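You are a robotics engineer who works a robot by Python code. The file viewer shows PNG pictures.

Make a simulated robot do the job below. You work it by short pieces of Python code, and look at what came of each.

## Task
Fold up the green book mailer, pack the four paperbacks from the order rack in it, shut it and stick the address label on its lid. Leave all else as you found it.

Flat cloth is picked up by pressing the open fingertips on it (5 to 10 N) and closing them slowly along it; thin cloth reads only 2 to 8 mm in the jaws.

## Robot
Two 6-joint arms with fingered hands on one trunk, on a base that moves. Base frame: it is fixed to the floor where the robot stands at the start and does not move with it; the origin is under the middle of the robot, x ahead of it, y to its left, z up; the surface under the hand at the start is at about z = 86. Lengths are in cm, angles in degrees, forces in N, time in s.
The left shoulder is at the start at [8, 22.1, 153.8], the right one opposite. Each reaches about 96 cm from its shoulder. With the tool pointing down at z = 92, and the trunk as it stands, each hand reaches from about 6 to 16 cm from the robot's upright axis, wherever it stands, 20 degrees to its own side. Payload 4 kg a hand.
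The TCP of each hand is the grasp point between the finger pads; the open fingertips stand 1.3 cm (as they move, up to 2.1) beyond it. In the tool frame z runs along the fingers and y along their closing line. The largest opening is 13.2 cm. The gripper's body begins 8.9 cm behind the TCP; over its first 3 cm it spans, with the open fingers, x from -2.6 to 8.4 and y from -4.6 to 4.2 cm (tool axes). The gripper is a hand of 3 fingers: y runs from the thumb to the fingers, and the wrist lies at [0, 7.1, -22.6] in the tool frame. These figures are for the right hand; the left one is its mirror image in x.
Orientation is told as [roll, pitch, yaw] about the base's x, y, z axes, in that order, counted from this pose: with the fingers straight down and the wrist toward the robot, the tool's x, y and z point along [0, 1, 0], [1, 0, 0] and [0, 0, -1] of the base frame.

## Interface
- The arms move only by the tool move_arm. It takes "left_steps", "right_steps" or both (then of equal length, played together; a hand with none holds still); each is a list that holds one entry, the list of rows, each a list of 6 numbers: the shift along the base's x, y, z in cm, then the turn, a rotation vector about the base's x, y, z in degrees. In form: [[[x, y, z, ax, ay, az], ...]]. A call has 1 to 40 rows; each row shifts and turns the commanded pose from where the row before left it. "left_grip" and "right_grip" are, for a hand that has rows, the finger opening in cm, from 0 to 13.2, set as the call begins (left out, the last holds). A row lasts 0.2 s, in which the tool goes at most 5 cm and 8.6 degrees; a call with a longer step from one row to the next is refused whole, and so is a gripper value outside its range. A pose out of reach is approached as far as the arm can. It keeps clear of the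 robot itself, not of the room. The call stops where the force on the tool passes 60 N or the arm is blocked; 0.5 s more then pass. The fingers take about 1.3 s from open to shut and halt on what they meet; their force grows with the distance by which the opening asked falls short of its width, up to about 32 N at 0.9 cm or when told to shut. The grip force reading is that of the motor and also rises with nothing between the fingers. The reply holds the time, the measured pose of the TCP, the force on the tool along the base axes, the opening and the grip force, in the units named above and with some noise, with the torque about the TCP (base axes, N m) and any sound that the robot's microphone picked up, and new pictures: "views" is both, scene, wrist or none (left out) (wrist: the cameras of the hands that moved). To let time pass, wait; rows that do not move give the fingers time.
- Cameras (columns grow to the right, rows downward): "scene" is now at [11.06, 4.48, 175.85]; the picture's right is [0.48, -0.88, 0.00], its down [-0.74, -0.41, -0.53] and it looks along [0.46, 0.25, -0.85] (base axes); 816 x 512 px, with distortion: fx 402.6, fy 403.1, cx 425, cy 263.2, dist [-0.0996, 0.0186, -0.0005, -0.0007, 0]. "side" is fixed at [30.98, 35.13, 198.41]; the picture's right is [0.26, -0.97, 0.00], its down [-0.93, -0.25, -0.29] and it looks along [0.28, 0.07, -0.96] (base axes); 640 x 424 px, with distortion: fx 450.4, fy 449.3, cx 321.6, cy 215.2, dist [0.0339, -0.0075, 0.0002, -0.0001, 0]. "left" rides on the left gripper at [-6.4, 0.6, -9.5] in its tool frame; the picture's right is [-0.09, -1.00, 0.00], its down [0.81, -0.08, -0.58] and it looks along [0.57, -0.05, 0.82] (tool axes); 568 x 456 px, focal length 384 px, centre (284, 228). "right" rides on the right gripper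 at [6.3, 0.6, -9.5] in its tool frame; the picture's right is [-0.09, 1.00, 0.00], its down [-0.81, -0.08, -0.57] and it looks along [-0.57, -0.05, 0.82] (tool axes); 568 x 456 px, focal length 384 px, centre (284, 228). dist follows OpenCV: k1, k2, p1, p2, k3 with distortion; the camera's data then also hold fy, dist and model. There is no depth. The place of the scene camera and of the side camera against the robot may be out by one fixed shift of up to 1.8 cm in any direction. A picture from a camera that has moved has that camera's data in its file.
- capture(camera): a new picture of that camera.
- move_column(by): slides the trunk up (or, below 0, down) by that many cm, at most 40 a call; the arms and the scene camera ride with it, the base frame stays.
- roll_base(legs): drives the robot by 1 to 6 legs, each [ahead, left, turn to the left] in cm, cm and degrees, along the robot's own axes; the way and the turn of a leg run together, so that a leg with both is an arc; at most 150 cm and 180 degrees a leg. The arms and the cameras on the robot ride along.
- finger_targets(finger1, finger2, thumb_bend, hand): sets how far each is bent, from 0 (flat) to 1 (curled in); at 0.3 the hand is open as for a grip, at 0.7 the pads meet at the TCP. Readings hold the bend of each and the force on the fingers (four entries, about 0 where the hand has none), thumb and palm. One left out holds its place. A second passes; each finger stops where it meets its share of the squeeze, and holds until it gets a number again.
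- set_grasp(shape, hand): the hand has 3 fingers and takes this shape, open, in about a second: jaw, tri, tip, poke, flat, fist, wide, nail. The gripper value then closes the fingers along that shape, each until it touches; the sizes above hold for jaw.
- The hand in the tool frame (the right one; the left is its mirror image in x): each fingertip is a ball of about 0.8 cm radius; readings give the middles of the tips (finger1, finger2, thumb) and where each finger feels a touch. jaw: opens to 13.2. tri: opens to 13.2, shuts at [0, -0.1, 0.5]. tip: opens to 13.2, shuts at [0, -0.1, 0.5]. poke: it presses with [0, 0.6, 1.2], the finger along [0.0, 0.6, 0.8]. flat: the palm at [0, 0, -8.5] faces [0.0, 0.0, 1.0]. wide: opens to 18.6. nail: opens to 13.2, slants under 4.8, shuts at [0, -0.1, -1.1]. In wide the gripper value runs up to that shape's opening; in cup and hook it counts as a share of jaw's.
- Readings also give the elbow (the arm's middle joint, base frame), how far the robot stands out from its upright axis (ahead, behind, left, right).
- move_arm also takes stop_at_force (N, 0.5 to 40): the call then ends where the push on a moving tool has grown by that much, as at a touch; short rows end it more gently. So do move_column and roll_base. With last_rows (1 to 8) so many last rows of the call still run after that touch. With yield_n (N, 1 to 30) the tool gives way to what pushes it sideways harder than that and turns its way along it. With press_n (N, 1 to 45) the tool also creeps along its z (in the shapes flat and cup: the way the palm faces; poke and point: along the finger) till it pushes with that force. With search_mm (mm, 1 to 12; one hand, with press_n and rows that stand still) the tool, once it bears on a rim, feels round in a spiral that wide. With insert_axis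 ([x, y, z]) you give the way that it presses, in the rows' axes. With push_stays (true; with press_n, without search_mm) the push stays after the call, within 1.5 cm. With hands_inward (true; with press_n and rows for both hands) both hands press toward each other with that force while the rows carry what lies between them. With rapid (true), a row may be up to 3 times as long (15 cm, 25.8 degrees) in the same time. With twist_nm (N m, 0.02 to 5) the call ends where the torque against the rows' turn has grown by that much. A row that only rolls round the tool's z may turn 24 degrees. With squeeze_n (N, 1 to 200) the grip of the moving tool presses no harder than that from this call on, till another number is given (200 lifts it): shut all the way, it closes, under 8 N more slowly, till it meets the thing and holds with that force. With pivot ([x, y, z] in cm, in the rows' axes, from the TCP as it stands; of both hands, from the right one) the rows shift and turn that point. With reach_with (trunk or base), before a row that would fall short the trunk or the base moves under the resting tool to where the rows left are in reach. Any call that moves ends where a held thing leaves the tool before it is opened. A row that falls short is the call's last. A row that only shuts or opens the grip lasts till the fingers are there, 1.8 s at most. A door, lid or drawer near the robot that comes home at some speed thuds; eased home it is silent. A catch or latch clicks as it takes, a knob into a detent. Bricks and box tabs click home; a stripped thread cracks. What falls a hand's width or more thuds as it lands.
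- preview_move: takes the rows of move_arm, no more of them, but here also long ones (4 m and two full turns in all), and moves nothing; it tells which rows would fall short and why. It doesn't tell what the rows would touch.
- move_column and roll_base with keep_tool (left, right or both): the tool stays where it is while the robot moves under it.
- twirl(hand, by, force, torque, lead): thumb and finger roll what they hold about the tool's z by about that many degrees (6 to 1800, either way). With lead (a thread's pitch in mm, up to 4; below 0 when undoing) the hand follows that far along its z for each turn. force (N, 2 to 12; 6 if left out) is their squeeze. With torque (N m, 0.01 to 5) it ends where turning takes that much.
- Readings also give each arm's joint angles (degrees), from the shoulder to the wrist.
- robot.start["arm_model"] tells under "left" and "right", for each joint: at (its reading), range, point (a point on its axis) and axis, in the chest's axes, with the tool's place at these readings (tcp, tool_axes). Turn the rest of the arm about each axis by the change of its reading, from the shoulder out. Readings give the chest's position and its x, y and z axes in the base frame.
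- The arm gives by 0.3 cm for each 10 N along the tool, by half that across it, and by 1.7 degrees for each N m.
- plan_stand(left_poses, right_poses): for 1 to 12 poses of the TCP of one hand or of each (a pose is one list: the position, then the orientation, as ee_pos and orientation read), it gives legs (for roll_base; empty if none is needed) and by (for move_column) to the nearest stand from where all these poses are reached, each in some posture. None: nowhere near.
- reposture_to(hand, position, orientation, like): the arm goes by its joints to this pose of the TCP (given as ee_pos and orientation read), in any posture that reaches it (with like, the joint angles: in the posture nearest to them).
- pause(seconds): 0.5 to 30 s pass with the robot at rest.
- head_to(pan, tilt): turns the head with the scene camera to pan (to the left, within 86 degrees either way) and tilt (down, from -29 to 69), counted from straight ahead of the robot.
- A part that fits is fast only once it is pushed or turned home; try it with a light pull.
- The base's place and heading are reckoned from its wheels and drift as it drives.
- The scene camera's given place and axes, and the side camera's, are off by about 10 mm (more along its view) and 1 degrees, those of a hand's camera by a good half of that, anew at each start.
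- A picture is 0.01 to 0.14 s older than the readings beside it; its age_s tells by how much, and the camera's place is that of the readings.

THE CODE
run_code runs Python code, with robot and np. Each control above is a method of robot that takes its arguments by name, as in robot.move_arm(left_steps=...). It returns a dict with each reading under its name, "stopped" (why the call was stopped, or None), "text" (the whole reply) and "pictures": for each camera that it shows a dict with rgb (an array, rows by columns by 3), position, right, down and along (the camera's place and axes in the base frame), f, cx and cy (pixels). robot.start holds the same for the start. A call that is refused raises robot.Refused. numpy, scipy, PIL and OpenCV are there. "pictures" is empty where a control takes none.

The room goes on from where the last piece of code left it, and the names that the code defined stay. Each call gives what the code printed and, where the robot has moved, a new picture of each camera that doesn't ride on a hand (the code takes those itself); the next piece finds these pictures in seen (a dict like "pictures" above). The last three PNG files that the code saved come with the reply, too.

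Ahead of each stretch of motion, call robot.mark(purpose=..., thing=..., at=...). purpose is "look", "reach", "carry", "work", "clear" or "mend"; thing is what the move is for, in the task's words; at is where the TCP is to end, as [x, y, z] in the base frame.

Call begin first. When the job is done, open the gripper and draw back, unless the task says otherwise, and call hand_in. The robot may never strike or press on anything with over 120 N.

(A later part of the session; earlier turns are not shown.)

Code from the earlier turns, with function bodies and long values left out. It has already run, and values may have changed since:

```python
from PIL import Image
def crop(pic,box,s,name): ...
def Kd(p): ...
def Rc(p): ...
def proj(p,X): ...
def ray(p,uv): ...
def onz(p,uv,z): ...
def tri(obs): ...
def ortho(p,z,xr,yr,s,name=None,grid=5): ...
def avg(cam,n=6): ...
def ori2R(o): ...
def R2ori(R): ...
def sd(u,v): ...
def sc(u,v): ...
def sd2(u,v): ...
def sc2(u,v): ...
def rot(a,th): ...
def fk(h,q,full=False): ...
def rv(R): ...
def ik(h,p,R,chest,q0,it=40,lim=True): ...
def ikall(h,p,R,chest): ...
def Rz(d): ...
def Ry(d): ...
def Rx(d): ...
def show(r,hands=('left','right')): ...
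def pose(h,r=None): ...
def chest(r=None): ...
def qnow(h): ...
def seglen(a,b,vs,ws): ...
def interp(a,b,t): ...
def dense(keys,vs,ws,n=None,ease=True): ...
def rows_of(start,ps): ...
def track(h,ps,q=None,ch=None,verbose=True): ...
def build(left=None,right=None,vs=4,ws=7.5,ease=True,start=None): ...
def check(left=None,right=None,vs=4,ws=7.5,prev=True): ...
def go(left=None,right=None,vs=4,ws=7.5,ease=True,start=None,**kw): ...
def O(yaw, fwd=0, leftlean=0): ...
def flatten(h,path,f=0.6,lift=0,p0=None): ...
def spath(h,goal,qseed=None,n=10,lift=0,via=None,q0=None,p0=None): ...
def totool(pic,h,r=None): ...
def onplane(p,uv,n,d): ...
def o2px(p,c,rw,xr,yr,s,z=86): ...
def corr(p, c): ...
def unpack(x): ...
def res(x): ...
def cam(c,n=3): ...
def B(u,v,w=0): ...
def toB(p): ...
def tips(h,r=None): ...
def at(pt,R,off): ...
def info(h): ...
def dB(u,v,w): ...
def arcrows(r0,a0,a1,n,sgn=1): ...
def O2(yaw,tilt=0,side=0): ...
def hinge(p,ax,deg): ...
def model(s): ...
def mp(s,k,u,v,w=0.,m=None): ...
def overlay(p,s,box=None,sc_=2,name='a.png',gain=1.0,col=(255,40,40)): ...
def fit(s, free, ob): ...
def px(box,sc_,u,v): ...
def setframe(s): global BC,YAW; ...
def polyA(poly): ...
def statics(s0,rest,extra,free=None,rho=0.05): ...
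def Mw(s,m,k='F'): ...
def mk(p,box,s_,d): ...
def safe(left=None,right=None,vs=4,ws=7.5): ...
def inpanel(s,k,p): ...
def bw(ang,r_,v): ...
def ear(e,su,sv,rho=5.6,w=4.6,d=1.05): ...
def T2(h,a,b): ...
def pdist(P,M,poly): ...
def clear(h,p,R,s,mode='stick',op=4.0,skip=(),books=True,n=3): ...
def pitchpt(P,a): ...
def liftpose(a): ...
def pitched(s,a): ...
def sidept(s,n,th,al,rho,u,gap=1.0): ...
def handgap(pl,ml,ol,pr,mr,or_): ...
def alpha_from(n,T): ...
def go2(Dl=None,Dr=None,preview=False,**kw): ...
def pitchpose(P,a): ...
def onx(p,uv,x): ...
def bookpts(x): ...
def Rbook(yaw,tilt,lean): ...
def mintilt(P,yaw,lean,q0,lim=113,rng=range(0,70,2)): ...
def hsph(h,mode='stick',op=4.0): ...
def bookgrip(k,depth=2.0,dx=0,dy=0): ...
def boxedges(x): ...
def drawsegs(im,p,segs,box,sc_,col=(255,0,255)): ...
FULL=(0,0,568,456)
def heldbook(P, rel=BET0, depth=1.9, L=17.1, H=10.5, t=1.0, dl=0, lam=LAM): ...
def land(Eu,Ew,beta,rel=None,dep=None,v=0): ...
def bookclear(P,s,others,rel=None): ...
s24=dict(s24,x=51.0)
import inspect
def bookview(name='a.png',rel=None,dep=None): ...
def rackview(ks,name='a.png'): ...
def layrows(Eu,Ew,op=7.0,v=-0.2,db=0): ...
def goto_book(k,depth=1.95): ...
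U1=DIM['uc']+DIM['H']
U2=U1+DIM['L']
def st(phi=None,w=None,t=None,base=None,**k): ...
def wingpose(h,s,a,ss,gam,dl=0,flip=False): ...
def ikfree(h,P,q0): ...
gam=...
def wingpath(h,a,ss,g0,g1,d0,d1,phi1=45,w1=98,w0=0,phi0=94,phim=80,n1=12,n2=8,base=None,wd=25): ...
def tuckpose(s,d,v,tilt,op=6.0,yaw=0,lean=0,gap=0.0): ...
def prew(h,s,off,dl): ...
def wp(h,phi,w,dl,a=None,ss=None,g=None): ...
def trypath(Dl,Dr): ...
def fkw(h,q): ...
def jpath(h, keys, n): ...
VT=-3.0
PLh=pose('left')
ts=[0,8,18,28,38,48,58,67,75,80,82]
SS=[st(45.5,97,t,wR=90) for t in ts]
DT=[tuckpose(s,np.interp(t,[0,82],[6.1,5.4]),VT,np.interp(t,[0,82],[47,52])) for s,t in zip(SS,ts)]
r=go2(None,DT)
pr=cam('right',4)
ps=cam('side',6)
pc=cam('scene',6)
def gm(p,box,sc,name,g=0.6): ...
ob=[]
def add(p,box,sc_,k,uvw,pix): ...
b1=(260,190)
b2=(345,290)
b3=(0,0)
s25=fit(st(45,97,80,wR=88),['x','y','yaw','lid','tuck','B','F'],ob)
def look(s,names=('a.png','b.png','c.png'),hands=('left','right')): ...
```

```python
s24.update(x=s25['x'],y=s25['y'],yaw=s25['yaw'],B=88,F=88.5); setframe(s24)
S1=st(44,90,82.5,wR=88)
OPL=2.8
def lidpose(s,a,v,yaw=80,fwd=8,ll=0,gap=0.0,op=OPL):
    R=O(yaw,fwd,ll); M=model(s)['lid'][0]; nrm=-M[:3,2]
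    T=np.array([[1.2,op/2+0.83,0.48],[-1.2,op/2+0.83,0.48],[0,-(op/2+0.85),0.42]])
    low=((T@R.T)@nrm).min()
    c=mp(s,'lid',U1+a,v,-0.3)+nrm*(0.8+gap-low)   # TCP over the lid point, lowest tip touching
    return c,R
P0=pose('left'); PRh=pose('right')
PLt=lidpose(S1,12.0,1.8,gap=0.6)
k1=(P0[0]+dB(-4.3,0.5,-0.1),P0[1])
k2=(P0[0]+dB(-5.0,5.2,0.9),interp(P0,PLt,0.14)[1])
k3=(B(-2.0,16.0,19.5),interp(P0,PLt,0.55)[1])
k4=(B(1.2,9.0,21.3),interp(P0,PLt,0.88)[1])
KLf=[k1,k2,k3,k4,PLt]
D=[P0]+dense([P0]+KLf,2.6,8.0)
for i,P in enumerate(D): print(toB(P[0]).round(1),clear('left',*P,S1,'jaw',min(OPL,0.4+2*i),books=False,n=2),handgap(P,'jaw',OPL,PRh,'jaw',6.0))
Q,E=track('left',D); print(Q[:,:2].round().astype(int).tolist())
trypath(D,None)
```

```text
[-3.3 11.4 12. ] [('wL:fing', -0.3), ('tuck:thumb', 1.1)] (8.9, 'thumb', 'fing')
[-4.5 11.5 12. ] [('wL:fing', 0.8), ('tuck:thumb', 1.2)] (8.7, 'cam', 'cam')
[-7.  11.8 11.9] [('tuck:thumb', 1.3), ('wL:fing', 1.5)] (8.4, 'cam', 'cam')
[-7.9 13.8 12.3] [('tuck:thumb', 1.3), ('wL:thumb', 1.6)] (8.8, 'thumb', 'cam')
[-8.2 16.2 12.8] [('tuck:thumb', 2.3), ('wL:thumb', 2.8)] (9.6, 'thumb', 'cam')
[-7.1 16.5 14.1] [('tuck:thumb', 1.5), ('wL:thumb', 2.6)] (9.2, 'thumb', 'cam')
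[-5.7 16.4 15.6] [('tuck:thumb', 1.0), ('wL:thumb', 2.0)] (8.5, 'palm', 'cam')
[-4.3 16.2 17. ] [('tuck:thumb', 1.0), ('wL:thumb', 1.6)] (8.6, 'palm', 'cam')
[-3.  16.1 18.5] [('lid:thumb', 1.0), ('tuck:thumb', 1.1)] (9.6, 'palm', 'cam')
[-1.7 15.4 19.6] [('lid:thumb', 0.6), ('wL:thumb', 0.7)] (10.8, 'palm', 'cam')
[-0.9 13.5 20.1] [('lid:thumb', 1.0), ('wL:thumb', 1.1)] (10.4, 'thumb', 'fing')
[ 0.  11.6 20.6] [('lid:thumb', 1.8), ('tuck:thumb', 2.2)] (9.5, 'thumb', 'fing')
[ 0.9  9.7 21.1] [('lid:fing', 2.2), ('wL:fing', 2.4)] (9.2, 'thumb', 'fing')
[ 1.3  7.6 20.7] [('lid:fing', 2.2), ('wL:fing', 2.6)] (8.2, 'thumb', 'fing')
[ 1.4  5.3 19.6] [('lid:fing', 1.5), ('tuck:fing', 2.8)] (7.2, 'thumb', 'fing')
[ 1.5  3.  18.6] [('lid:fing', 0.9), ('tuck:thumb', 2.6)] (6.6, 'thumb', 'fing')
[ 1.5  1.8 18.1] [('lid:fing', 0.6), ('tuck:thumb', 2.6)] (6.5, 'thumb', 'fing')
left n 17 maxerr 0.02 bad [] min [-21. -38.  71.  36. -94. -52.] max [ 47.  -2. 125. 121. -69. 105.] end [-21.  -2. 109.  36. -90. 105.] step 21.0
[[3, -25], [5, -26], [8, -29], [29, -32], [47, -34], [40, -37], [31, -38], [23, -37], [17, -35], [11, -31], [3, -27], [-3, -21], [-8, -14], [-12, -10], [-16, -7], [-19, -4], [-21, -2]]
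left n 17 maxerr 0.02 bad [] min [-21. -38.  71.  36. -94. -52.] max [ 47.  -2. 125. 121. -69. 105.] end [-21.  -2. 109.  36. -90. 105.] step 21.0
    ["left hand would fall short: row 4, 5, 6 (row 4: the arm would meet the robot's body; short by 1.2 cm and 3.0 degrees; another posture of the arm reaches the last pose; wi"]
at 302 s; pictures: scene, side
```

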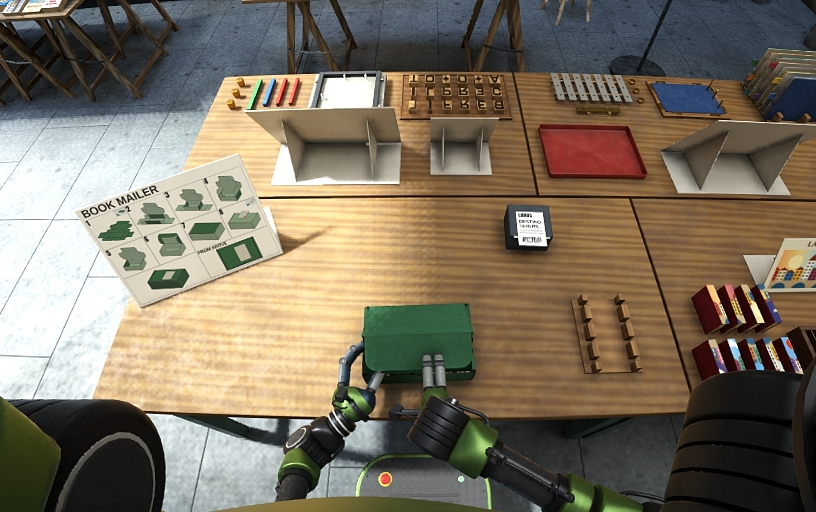

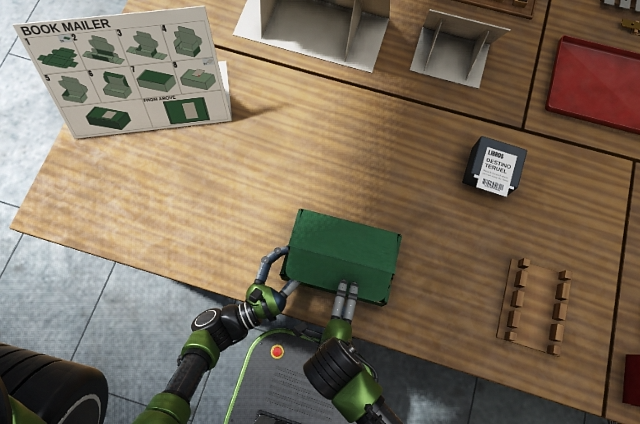

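```python
best=None
for dy,pit in ((12,18),(16,22),(18,28)):
    R2=Rz(dy)@Ry(pit)@P0[1]
    k1=(P0[0]+dB(-4.3,0.6,-0.1),Rz(dy*0.15)@P0[1])
    k2=(P0[0]+dB(-4.6,5.6,0.2),R2)
    k3=(B(-1.5,17.6,19.5),interp(k2,PLt,0.5)[1])
    k4=(B(1.4,10.0,21.6),interp(k2,PLt,0.86)[1])
    KLf=[k1,k2,k3,k4,PLt]
    D=[P0]+dense([P0]+KLf,2.8,8.0)
    cl=[clear('left',*P,S1,'jaw',min(OPL,0.4+2*i),books=False,n=1)[0] for i,P in enumerate(D)]
    print(dy,pit,cl,min(handgap(P,'jaw',OPL,PRh,'jaw',6.0)[0] for P in D))
    Q,E=track('left',D,verbose=False); print(Q[:,:2].round().astype(int).tolist())
    trypath(D,None)
```

```text
12 18 [('wL:fing', -0.3), ('wL:fing', 0.8), ('tuck:thumb', 1.4), ('wL:thumb', 1.1), ('tuck:thumb', 1.4), ('tuck:thumb', 1.7), ('tuck:thumb', 1.1), ('tuck:thumb', 1.5), ('lid:thumb', 1.4), ('lid:thumb', 1.6), ('lid:thumb', 1.5), ('lid:thumb', 2.2), ('lid:fing', 2.8), ('lid:fing', 2.4), ('lid:fing', 1.6), ('lid:fing', 0.9), ('lid:fing', 0.6)] 6.5
[[3, -25], [4, -26], [4, -29], [10, -34], [18, -37], [22, -40], [19, -41], [16, -40], [14, -37], [12, -32], [5, -27], [-2, -20], [-7, -13], [-11, -9], [-15, -7], [-19, -4], [-21, -2]]
left n 17 maxerr 0.02 bad [] min [-21. -41.  71.  36. -92. -54.] max [ 22.  -2. 126. 123. -57. 105.] end [-21.  -2. 109.  36. -90. 105.] step 19.0
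    ["left hand would fall short: row 5, 6, 7, 8, 9, 10, 16, 17 (row 5: the arm would meet the robot's body; short by 0.6 cm and 2.0 degrees; another posture of the arm reaches"]
16 22 [('wL:fing', -0.3), ('wL:fing', 0.8), ('tuck:thumb', 1.3), ('tuck:thumb', 1.0), ('tuck:thumb', 1.0), ('tuck:thumb', 1.4), ('tuck:thumb', 1.3), ('tuck:thumb', 1.0), ('tuck:thumb', 1.4), ('lid:thumb', 1.2), ('lid:thumb', 1.7), ('lid:thumb', 1.6), ('lid:thumb', 2.3), ('lid:fing', 2.9), ('lid:fing', 2.3), ('lid:fing', 1.6), ('lid:fing', 0.9), ('lid:fing', 0.6)] 6.5
[[3, -25], [3, -26], [2, -29], [2, -33], [1, -37], [1, -40], [6, -42], [10, -42], [11, -40], [11, -37], [10, -31], [2, -26], [-3, -19], [-8, -12], [-12, -9], [-16, -6], [-19, -4], [-21, -2]]
left n 18 maxerr 0.02 bad [] min [-21. -42.  71.  36. -92. -55.] max [ 11.  -2. 126. 126. -44. 105.] end [-21.  -2. 109.  36. -90. 105.] step 23.0
    ['every row is in reach']
18 28 [('wL:fing', -0.3), ('wL:fing', 0.8), ('tuck:thumb', 1.3), ('tuck:thumb', 1.0), ('tuck:thumb', 0.8), ('tuck:thumb', 0.9), ('tuck:thumb', 1.4), ('tuck:thumb', 0.9), ('tuck:thumb', 1.2), ('lid:thumb', 1.3), ('lid:thumb', 1.5), ('lid:thumb', 1.6), ('lid:thumb', 2.2), ('lid:fing', 2.8), ('lid:fing', 2.3), ('lid:fing', 1.6), ('lid:fing', 0.9), ('lid:fing', 0.6)] 6.5
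[[3, -25], [3, -26], [1, -30], [-1, -33], [-4, -37], [-6, -40], [-6, -42], [4, -43], [8, -41], [9, -37], [9, -32], [3, -26], [-3, -19], [-7, -12], [-11, -9], [-15, -6], [-19, -4], [-21, -2]]
left n 18 maxerr 0.02 bad [] min [-21. -43.  71.  36. -92. -56.] max [  9.  -2. 126. 131. -34. 105.] end [-21.  -2. 109.  36. -90. 105.] step 31.0
    ['every row is in reach']
at 302 s; pictures: scene, side
```

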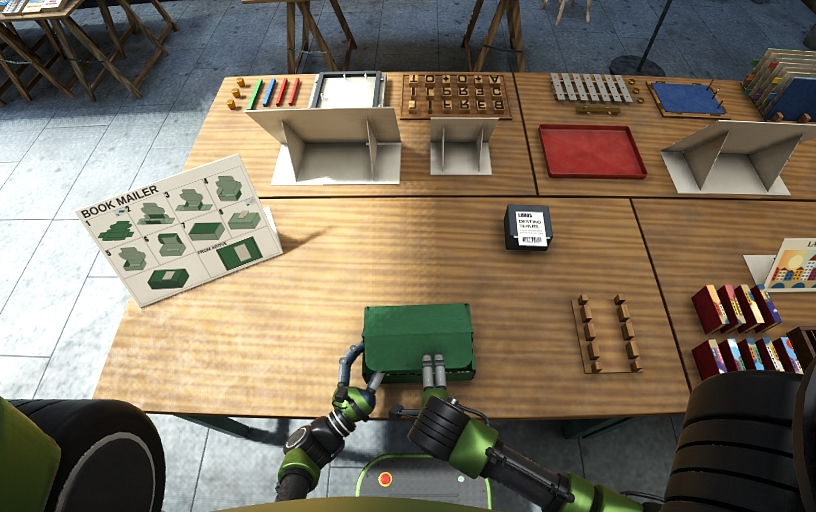

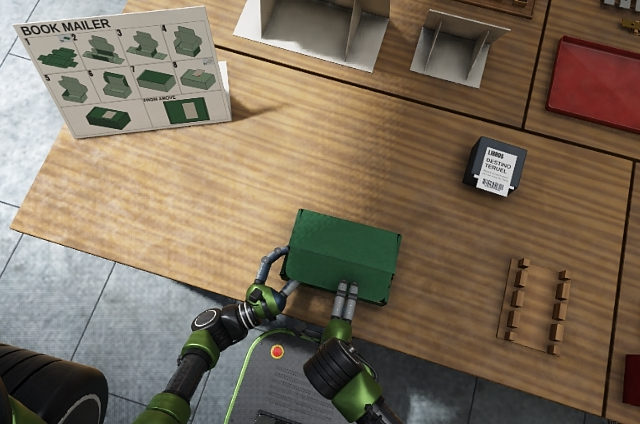

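```python
robot.mark(purpose='clear',thing="book mailer's lid wings",at=(P0[0]+dB(-4.3,0.6,-0.1)).round(1).tolist())
r=robot.move_arm(left_steps=[[[0]*6]],left_grip=OPL); show(r); info('left'); info('right')
look(S1)
```

```text
t 305.3 stopped: None | base [8.76, 35.29, -1.8] chest [8.6, 35.35, 158.15]
  left [47.77, 45.53, 98.28] [-94.2, 3.9, 77.5] F [0.3, 0.8, -0.4] T [-0.04, 0.0, -0.02] w 2.83 gf 0.0 ff [0.0, 0.0, 0.1, 0.0, 0.1, 0.0] q [2.9, -24.9, 0.0, 71.3, 121.4, -68.5, -51.2]
  right [40.69, 31.12, 100.68] [-0.2, -52.3, 0.6] F [-3.0, 1.4, 2.3] T [-0.03, -0.14, 0.01] w 5.99 gf 0.0 ff [1.4, 1.9, 0.0, 0.0, 0.0, 0.1] q [-60.0, -25.7, 0.0, 117.3, -10.3, -85.1, 57.5]
  > left joints allow a turn about the tool's z of: [240.0, -50.0]
  tips(B) [[-2.38, 13.51, 13.06], [-2.27, 13.41, 10.68], [-3.31, 9.12, 12.14]] touch None
  tips(B) [[-7.34, -1.81, 17.07], [-7.31, -4.3, 17.04], [-12.21, -3.1, 11.0]] touch [[1.02, 3.87, 1.52], [-1.24, 3.8, 1.36], None]
at 305 s; pictures: scene, side, a.png, b.png, c.png
```

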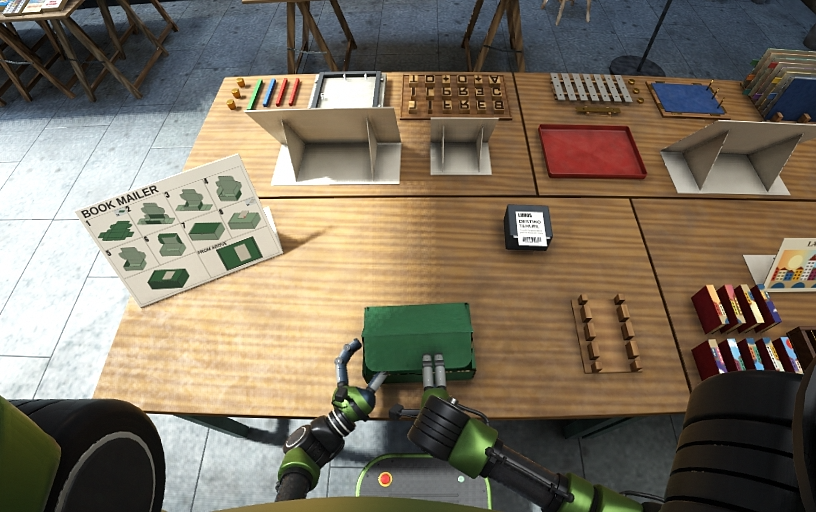

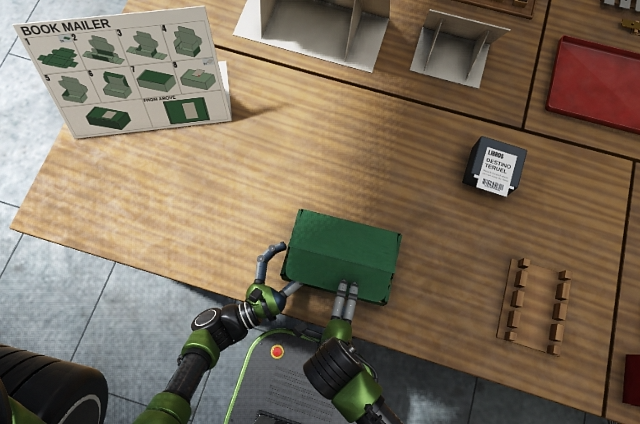

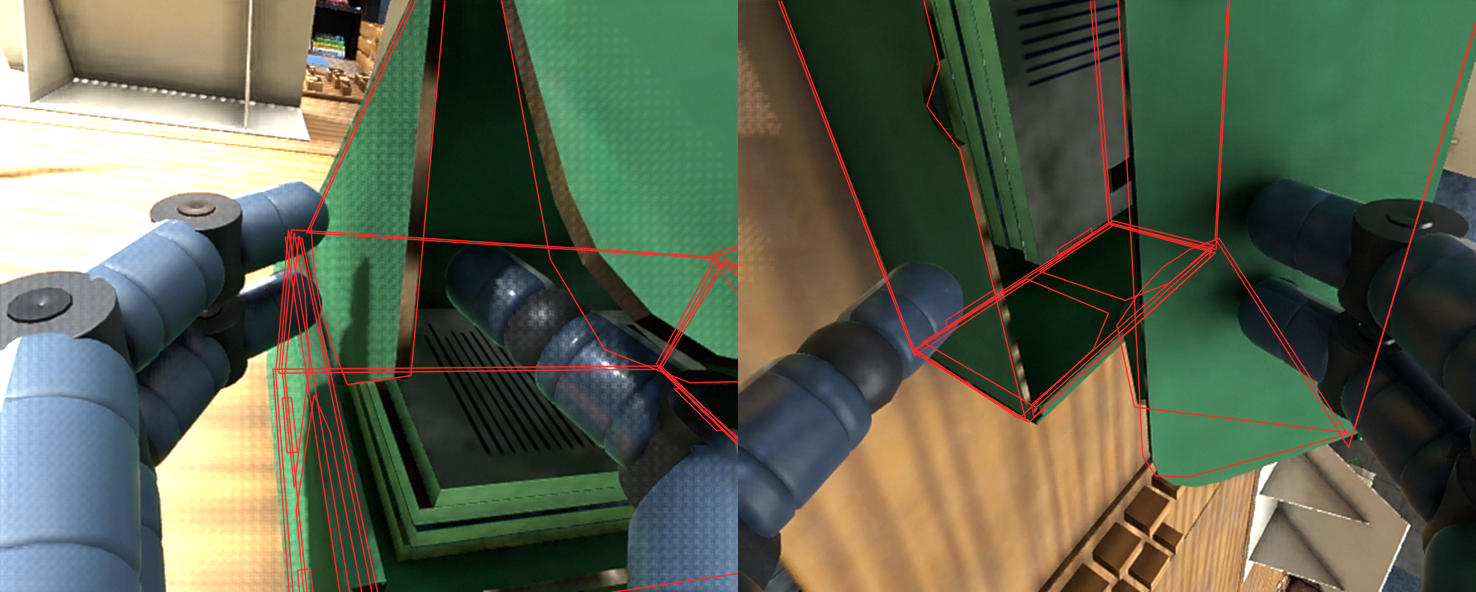

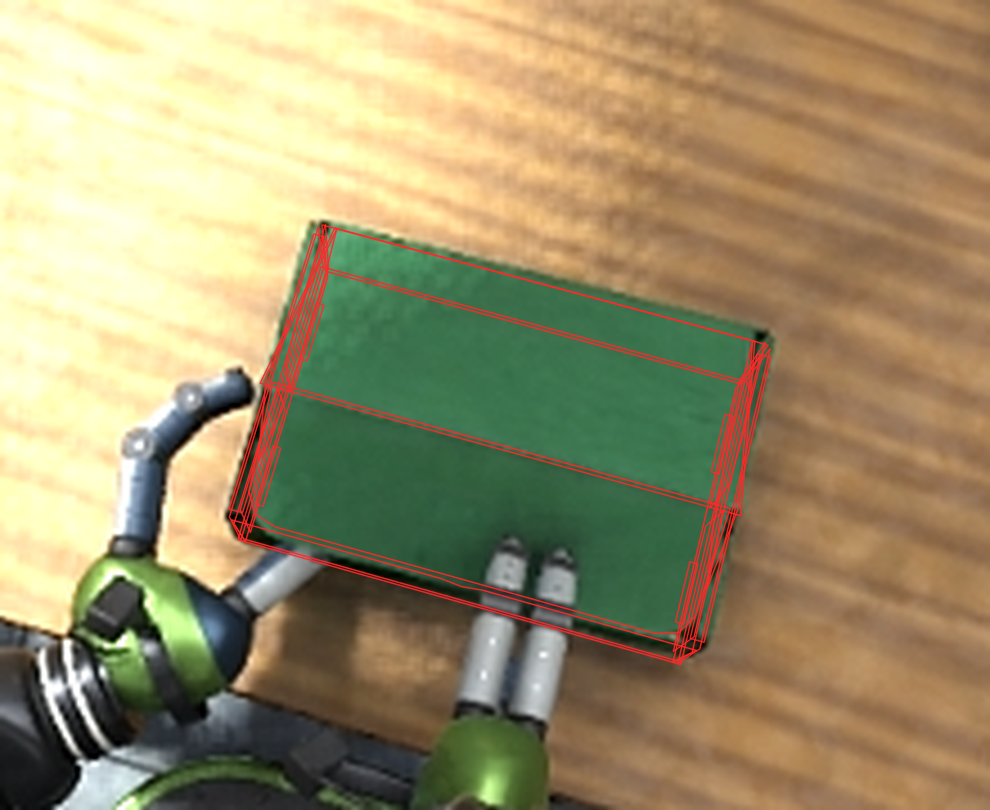

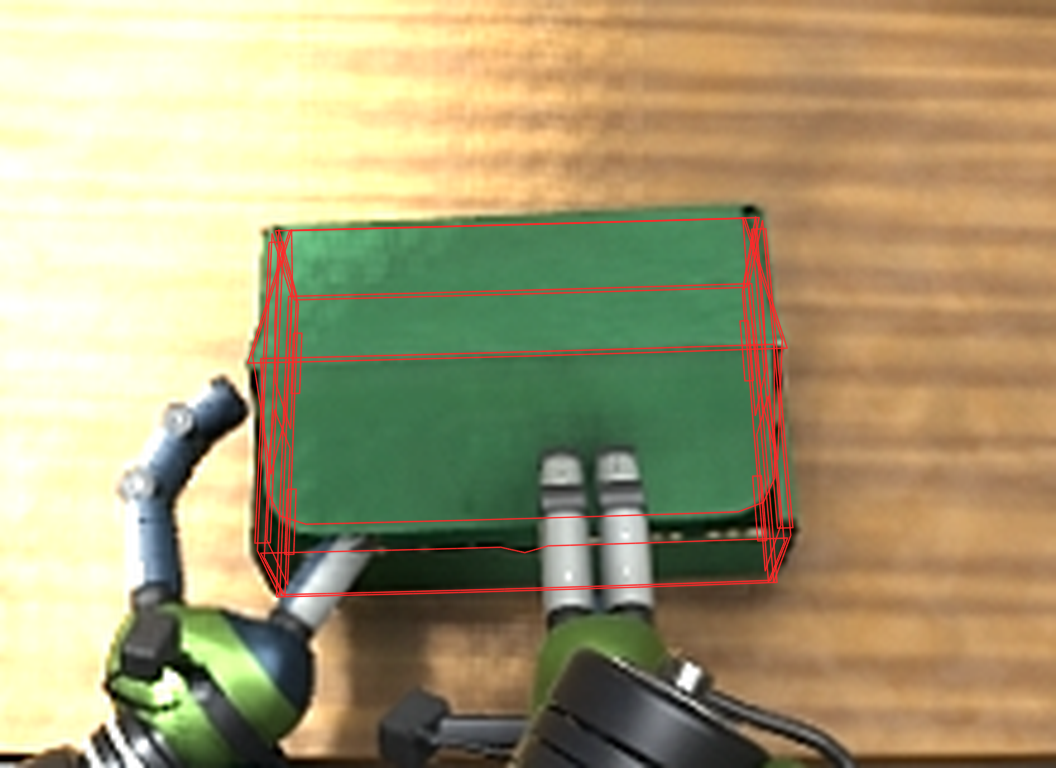

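```python
P0=pose('left'); PRh=pose('right')
S1=st(43.5,90,80.5,wR=89)
PLt=lidpose(S1,12.0,1.8,gap=0.5)
dy,pit=16,22
R2=Rz(dy)@Ry(pit)@P0[1]
k1=(P0[0]+dB(-4.3,0.6,-0.25),Rz(dy*0.15)@P0[1])
k2=(P0[0]+dB(-4.5,6.0,-0.1),R2)
k3=(B(-1.3,17.9,19.3),interp(k2,PLt,0.5)[1])
k4=(B(1.4,10.0,21.4),interp(k2,PLt,0.86)[1])
KLf=[k1,k2,k3,k4,PLt]
D=dense([P0]+KLf,2.8,8.0)
print([clear('left',*P,S1,'jaw',OPL,books=False,n=1)[0] for P in D])
go2(D,None,preview=True)
robot.mark(purpose='reach',thing="book mailer's lid",at=PLt[0].round(1).tolist())
r=go2(D,None); show(r,('right',)); info('left'); info('right')
look(S1)
```

```text
[('wL:fing', 1.0), ('tuck:thumb', 1.4), ('wL:thumb', 1.0), ('wL:thumb', 1.1), ('tuck:thumb', 1.7), ('tuck:thumb', 1.6), ('tuck:thumb', 1.3), ('tuck:thumb', 1.6), ('lid:thumb', 1.4), ('lid:thumb', 1.9), ('lid:thumb', 1.7), ('lid:thumb', 2.3), ('lid:fing', 2.9), ('lid:fing', 2.3), ('lid:fing', 1.5), ('lid:fing', 0.8), ('lid:fing', 0.5)]
left n 17 maxerr 0.02 bad [] min [-21. -41.  71.  36. -91. -55.] max [ 13.  -2. 126. 125. -48. 105.] end [-21.  -2. 109.  36. -90. 105.] step 21.0
t 309.3 stopped: None | base [8.76, 35.29, -1.8] chest [8.84, 35.21, 158.14]
  left [52.36, 35.74, 104.26] [-7.8, -1.6, 79.4] F [-0.5, 0.4, -0.3] T [-0.03, -0.01, 0.03] w 2.83 gf 0.1 ff [0.1, 0.1, 0.0, 0.1, 0.1, 0.0] q [-21.4, -2.7, 0.0, 109.7, 35.7, -89.8, 105.4]
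  > left joints allow a turn about the tool's z of: [40.0, -60.0]
t 309.3 stopped: None | base [8.76, 35.29, -1.8] chest [8.84, 35.21, 158.14]
  right [40.91, 31.23, 100.62] [-0.1, -52.2, 0.6] F [-1.7, 0.6, 1.5] T [-0.02, -0.13, -0.02] w 6.02 gf 0.1 ff [0.0, 2.7, 0.0, 0.0, 0.0, 0.0] q [-59.9, -25.6, 0.0, 117.3, -10.3, -85.0, 57.4]
  > left joints allow a turn about the tool's z of: [40.0, -60.0]
  tips(B) [[3.1, 3.59, 17.69], [0.78, 4.09, 17.42], [1.15, -0.54, 17.52]] touch None
  tips(B) [[-7.12, -1.69, 17.01], [-7.08, -4.18, 16.97], [-11.99, -2.99, 10.94]] touch [None, [-1.22, 3.92, 1.5], None]
at 309 s; pictures: scene, side, a.png, b.png, c.png
```

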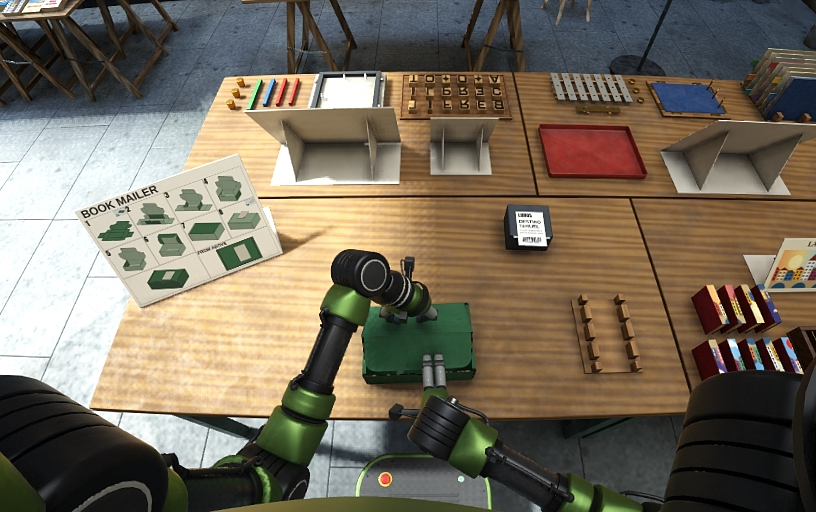

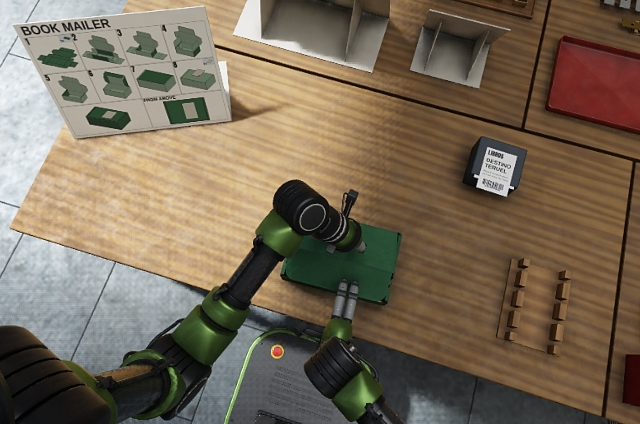

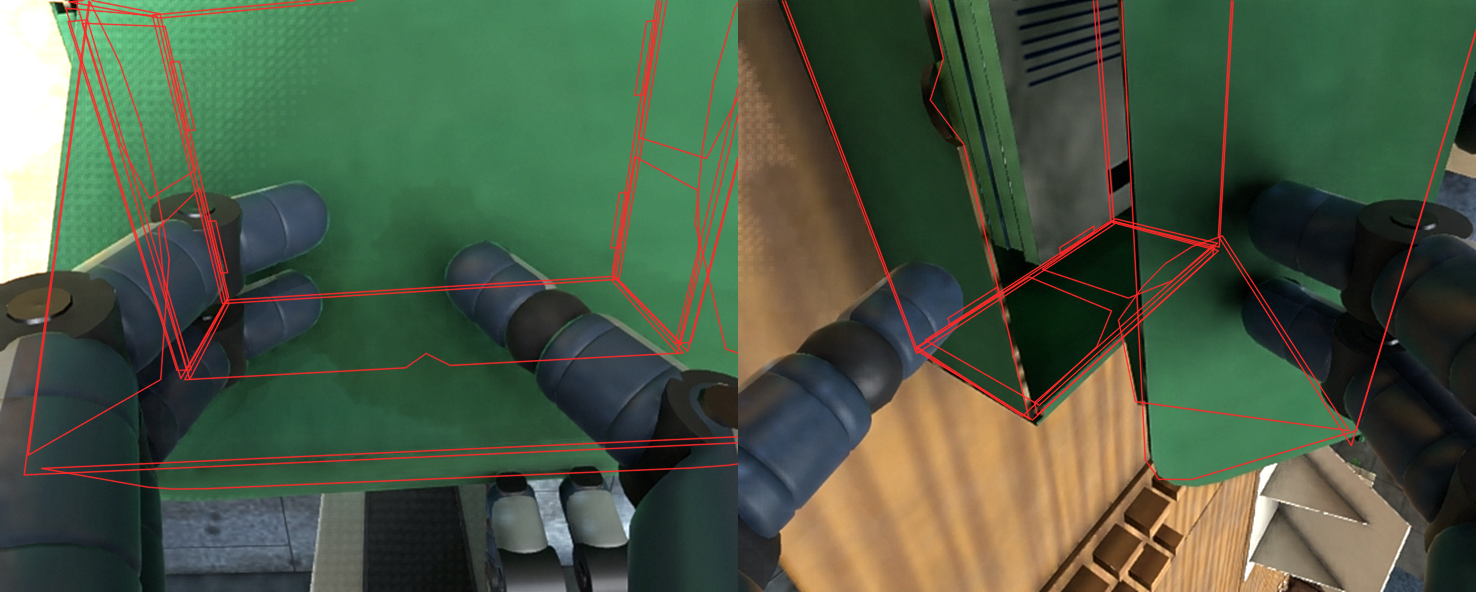

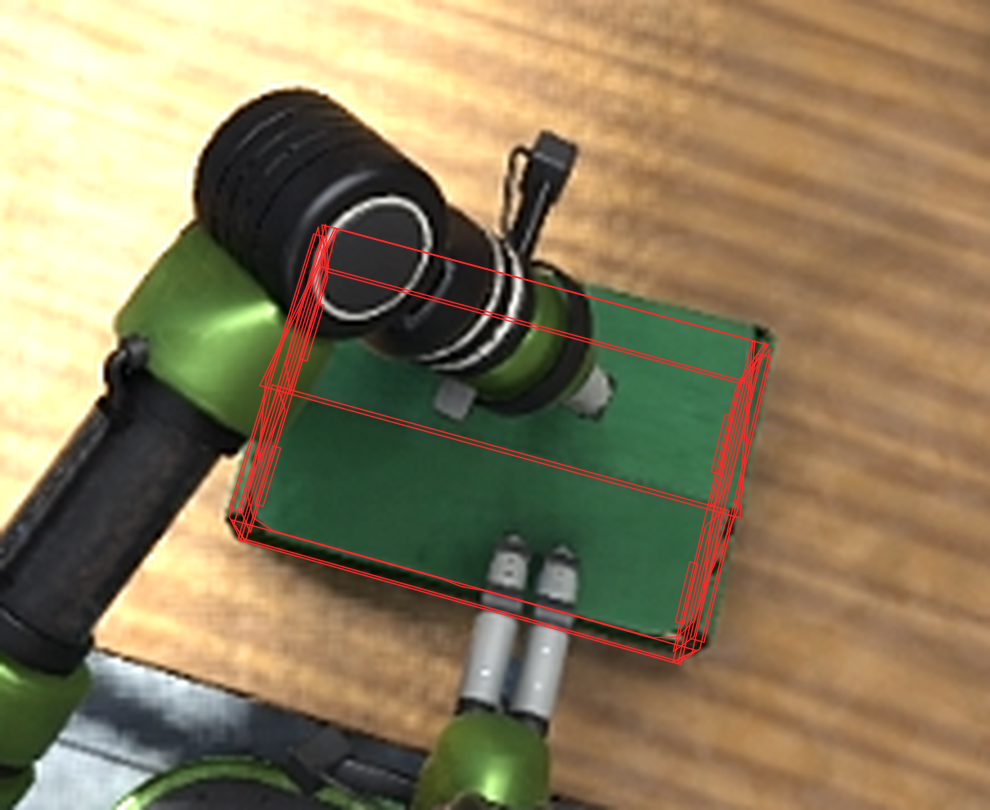

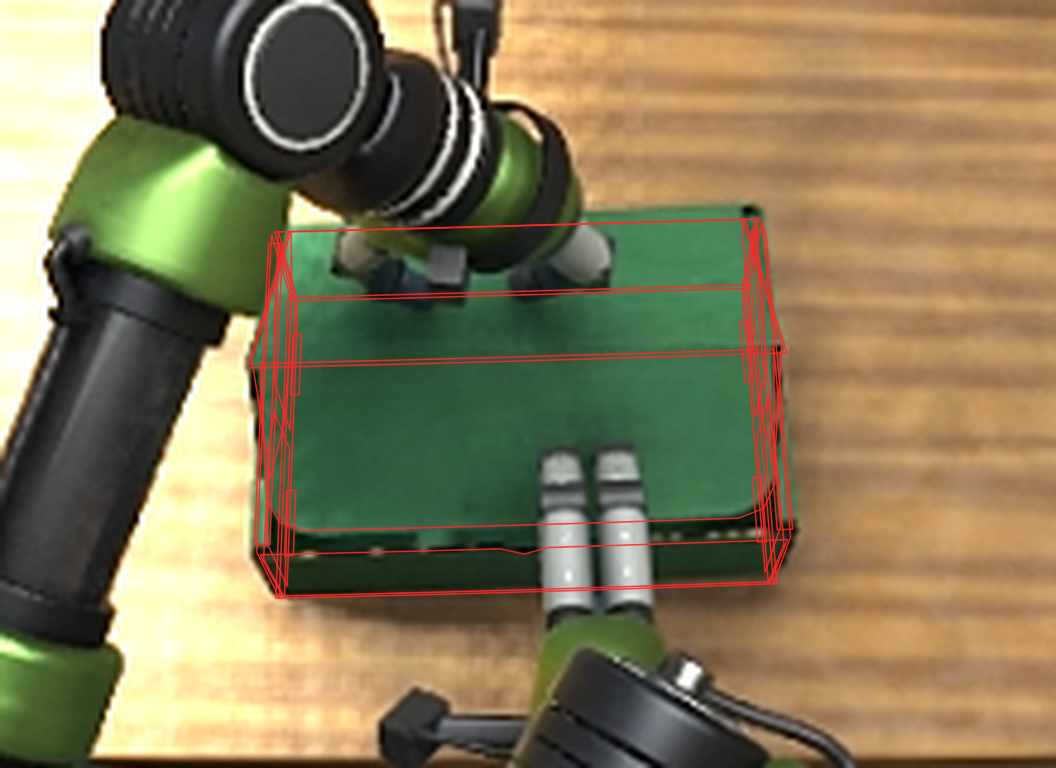

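```python
keys=[(43.5,81),(42,85),(39.8,90),(37.3,95),(34.8,99.5),(32.4,103),(30.3,105),(29.2,105.3)]
SS=[st(ph,90,t) for ph,t in keys]
DL=[lidpose(s,12.0+0.012*(43.5-ph),1.8,gap=0.05) for s,(ph,t) in zip(SS,keys)]
DR=[tuckpose(s,4.6,-2.9,52,gap=0.05) for s in SS]
for s,a,b in zip(SS,DL,DR): print(toB(mp(s,'tuck',U2+7.5,0,-0.3)).round(2),clear('right',*b,s,'jaw',6,skip=('tuck',),books=False,n=2),handgap(a,'jaw',OPL,b,'jaw',6.0))
print(toB(mp(SS[-1],'F',-16.3,5,0)).round(2))
go2(DL,DR,preview=True)
robot.mark(purpose='work',thing="book mailer's lid and tuck flap",at=DR[-1][0].round(1).tolist())
r=go2(DL,DR); info('left'); info('right')
look(SS[-1])
```

```text
[-9.14  0.   14.49] [('lid:fing', 3.7), ('F:thumb', 3.8)] (6.0, 'thumb', 'fing')
[-8.97  0.   13.63] [('F:thumb', 3.4), ('lid:fing', 3.7)] (5.9, 'thumb', 'fing')
[-8.7   0.   12.51] [('F:thumb', 3.1), ('lid:fing', 3.5)] (5.9, 'thumb', 'fing')
[-8.35  0.   11.37] [('F:thumb', 2.9), ('lid:fing', 3.2)] (5.6, 'thumb', 'fing')
[-7.96 -0.   10.35] [('lid:fing', 2.9), ('F:thumb', 2.9)] (5.4, 'thumb', 'fing')
[-7.62 -0.    9.49] [('lid:fing', 2.6), ('F:thumb', 2.9)] (5.1, 'thumb', 'fing')
[-7.42  0.    8.82] [('lid:fing', 2.4), ('F:thumb', 2.9)] (5.0, 'thumb', 'fing')
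[-7.39  0.    8.51] [('lid:fing', 2.3), ('F:fing', 2.8)] (4.9, 'thumb', 'fing')
[-8.21  5.    8.  ]
left n 8 maxerr 0.01 bad [] min [-22.  -7. 109.  36. -89. 104.] max [-21.  -3. 110.  36. -86. 104.] end [-22.  -7. 110.  36. -86. 104.] step 1.0
right n 8 maxerr 0.01 bad [] min [-61. -25. 107. -11. -86.  59.] max [-61. -23. 117. -10. -78.  61.] end [-61. -23. 107. -11. -78.  61.] step 2.0
t 311.4 stopped: None | base [8.76, 35.29, -1.8] chest [8.82, 35.24, 158.14]
  left [49.61, 35.99, 101.99] [-7.9, -1.4, 79.2] F [-0.3, 1.1, -0.3] T [0.01, 0.03, 0.01] w 2.84 gf 0.0 ff [0.0, 0.0, 0.0, 0.0, 0.0, 0.1] q [-22.8, -7.2, 0.0, 110.1, 35.5, -85.7, 104.1]
  right [40.39, 31.21, 94.92] [0.1, -51.9, -0.5] F [-2.0, 0.2, 2.0] T [0.04, -0.08, 0.02] w 5.99 gf 0.2 ff [2.7, 0.0, 0.0, 0.0, 0.0, 0.0] q [-61.0, -24.2, 0.0, 107.2, -10.4, -76.9, 60.9]
  > left joints allow a turn about the tool's z of: [40.0, -60.0]
  > right joints allow a turn about the tool's z of: [70.0, -260.0]
  tips(B) [[0.36, 3.8, 15.41], [-1.96, 4.31, 15.14], [-1.62, -0.33, 15.26]] touch None
  tips(B) [[-7.57, -1.82, 11.33], [-7.61, -4.26, 11.26], [-12.53, -2.98, 5.25]] touch [[1.61, 3.92, 1.53], None, None]
at 311 s; pictures: scene, side, a.png, b.png, c.png
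```

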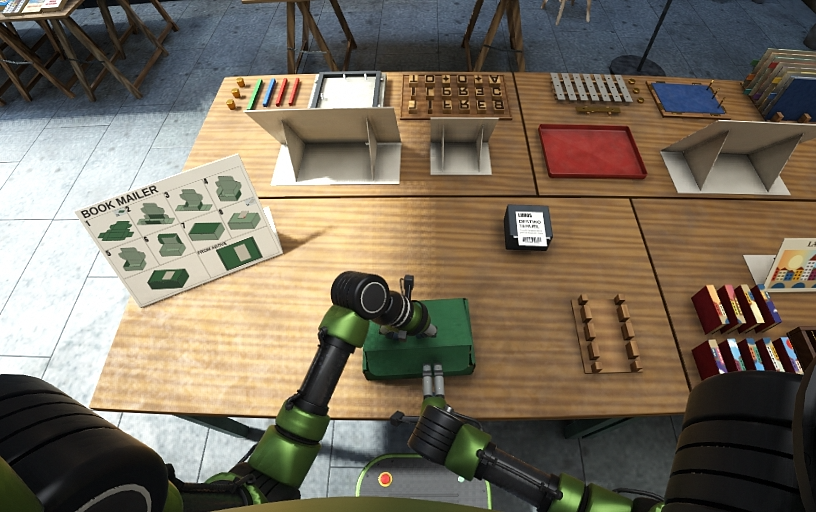

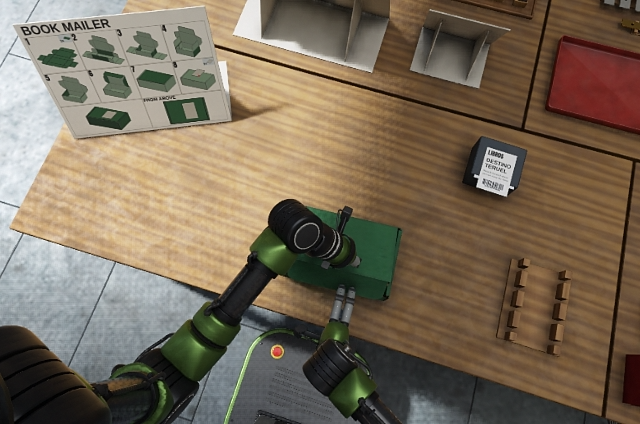

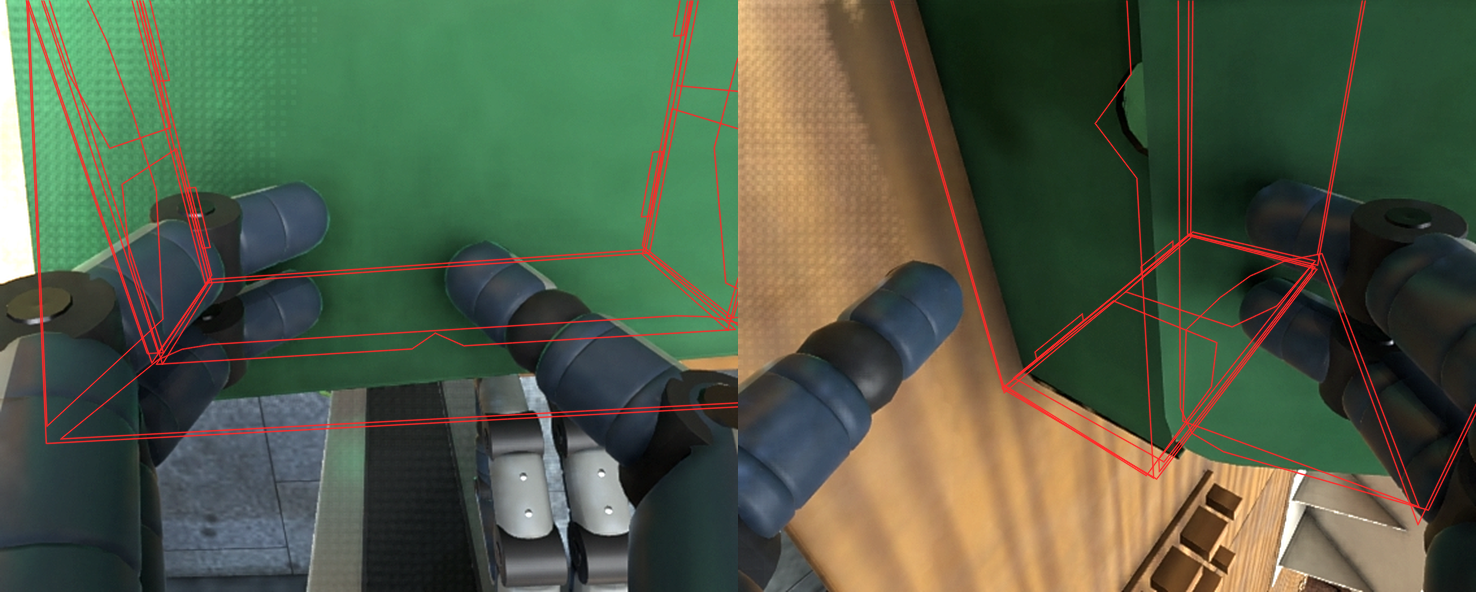

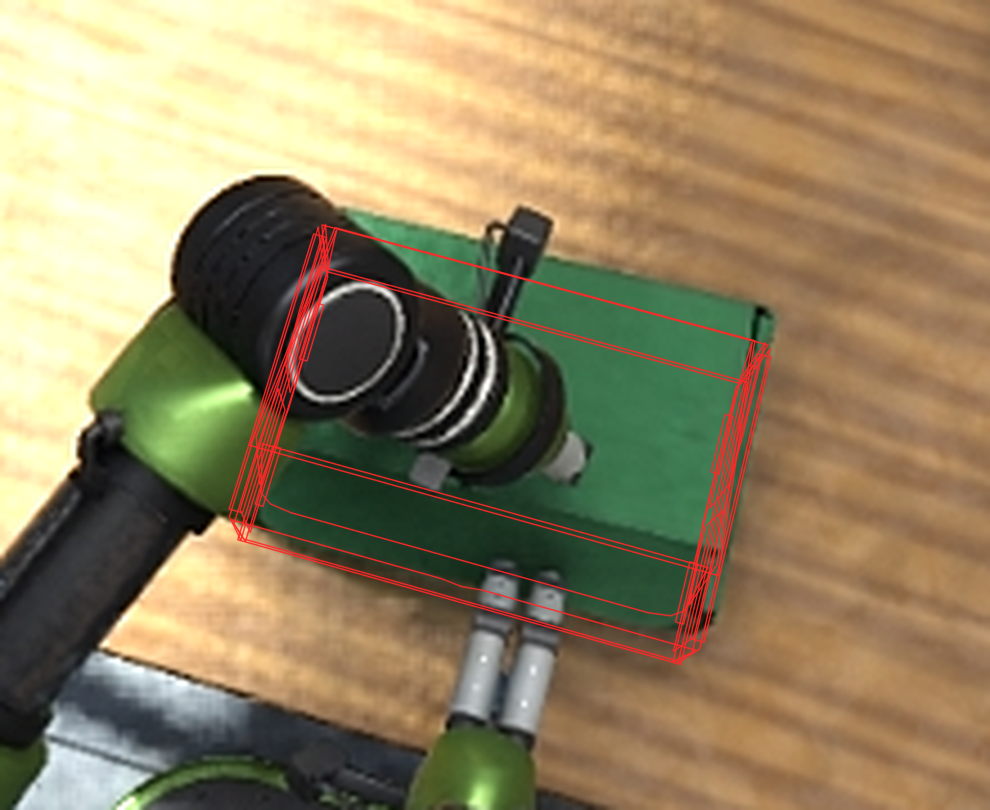

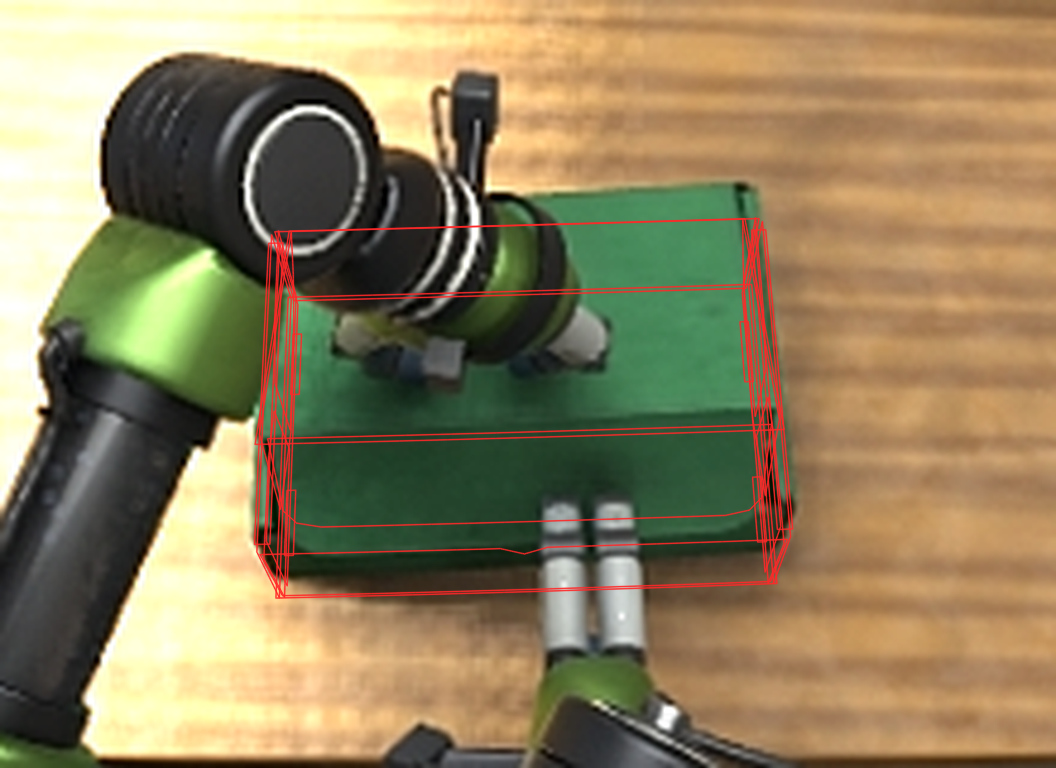

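```python
pl=cam('left',4); pr=cam('right',4); ps=cam('side',6); pc=cam('scene',6)
gm(pr,FULL,2,'a.png',0.5); gm(ps,(260,190,420,320),7,'b.png'); gm(pc,(345,290,490,400),8,'c.png')
```

```text
at 311 s; pictures: a.png, b.png, c.png
```

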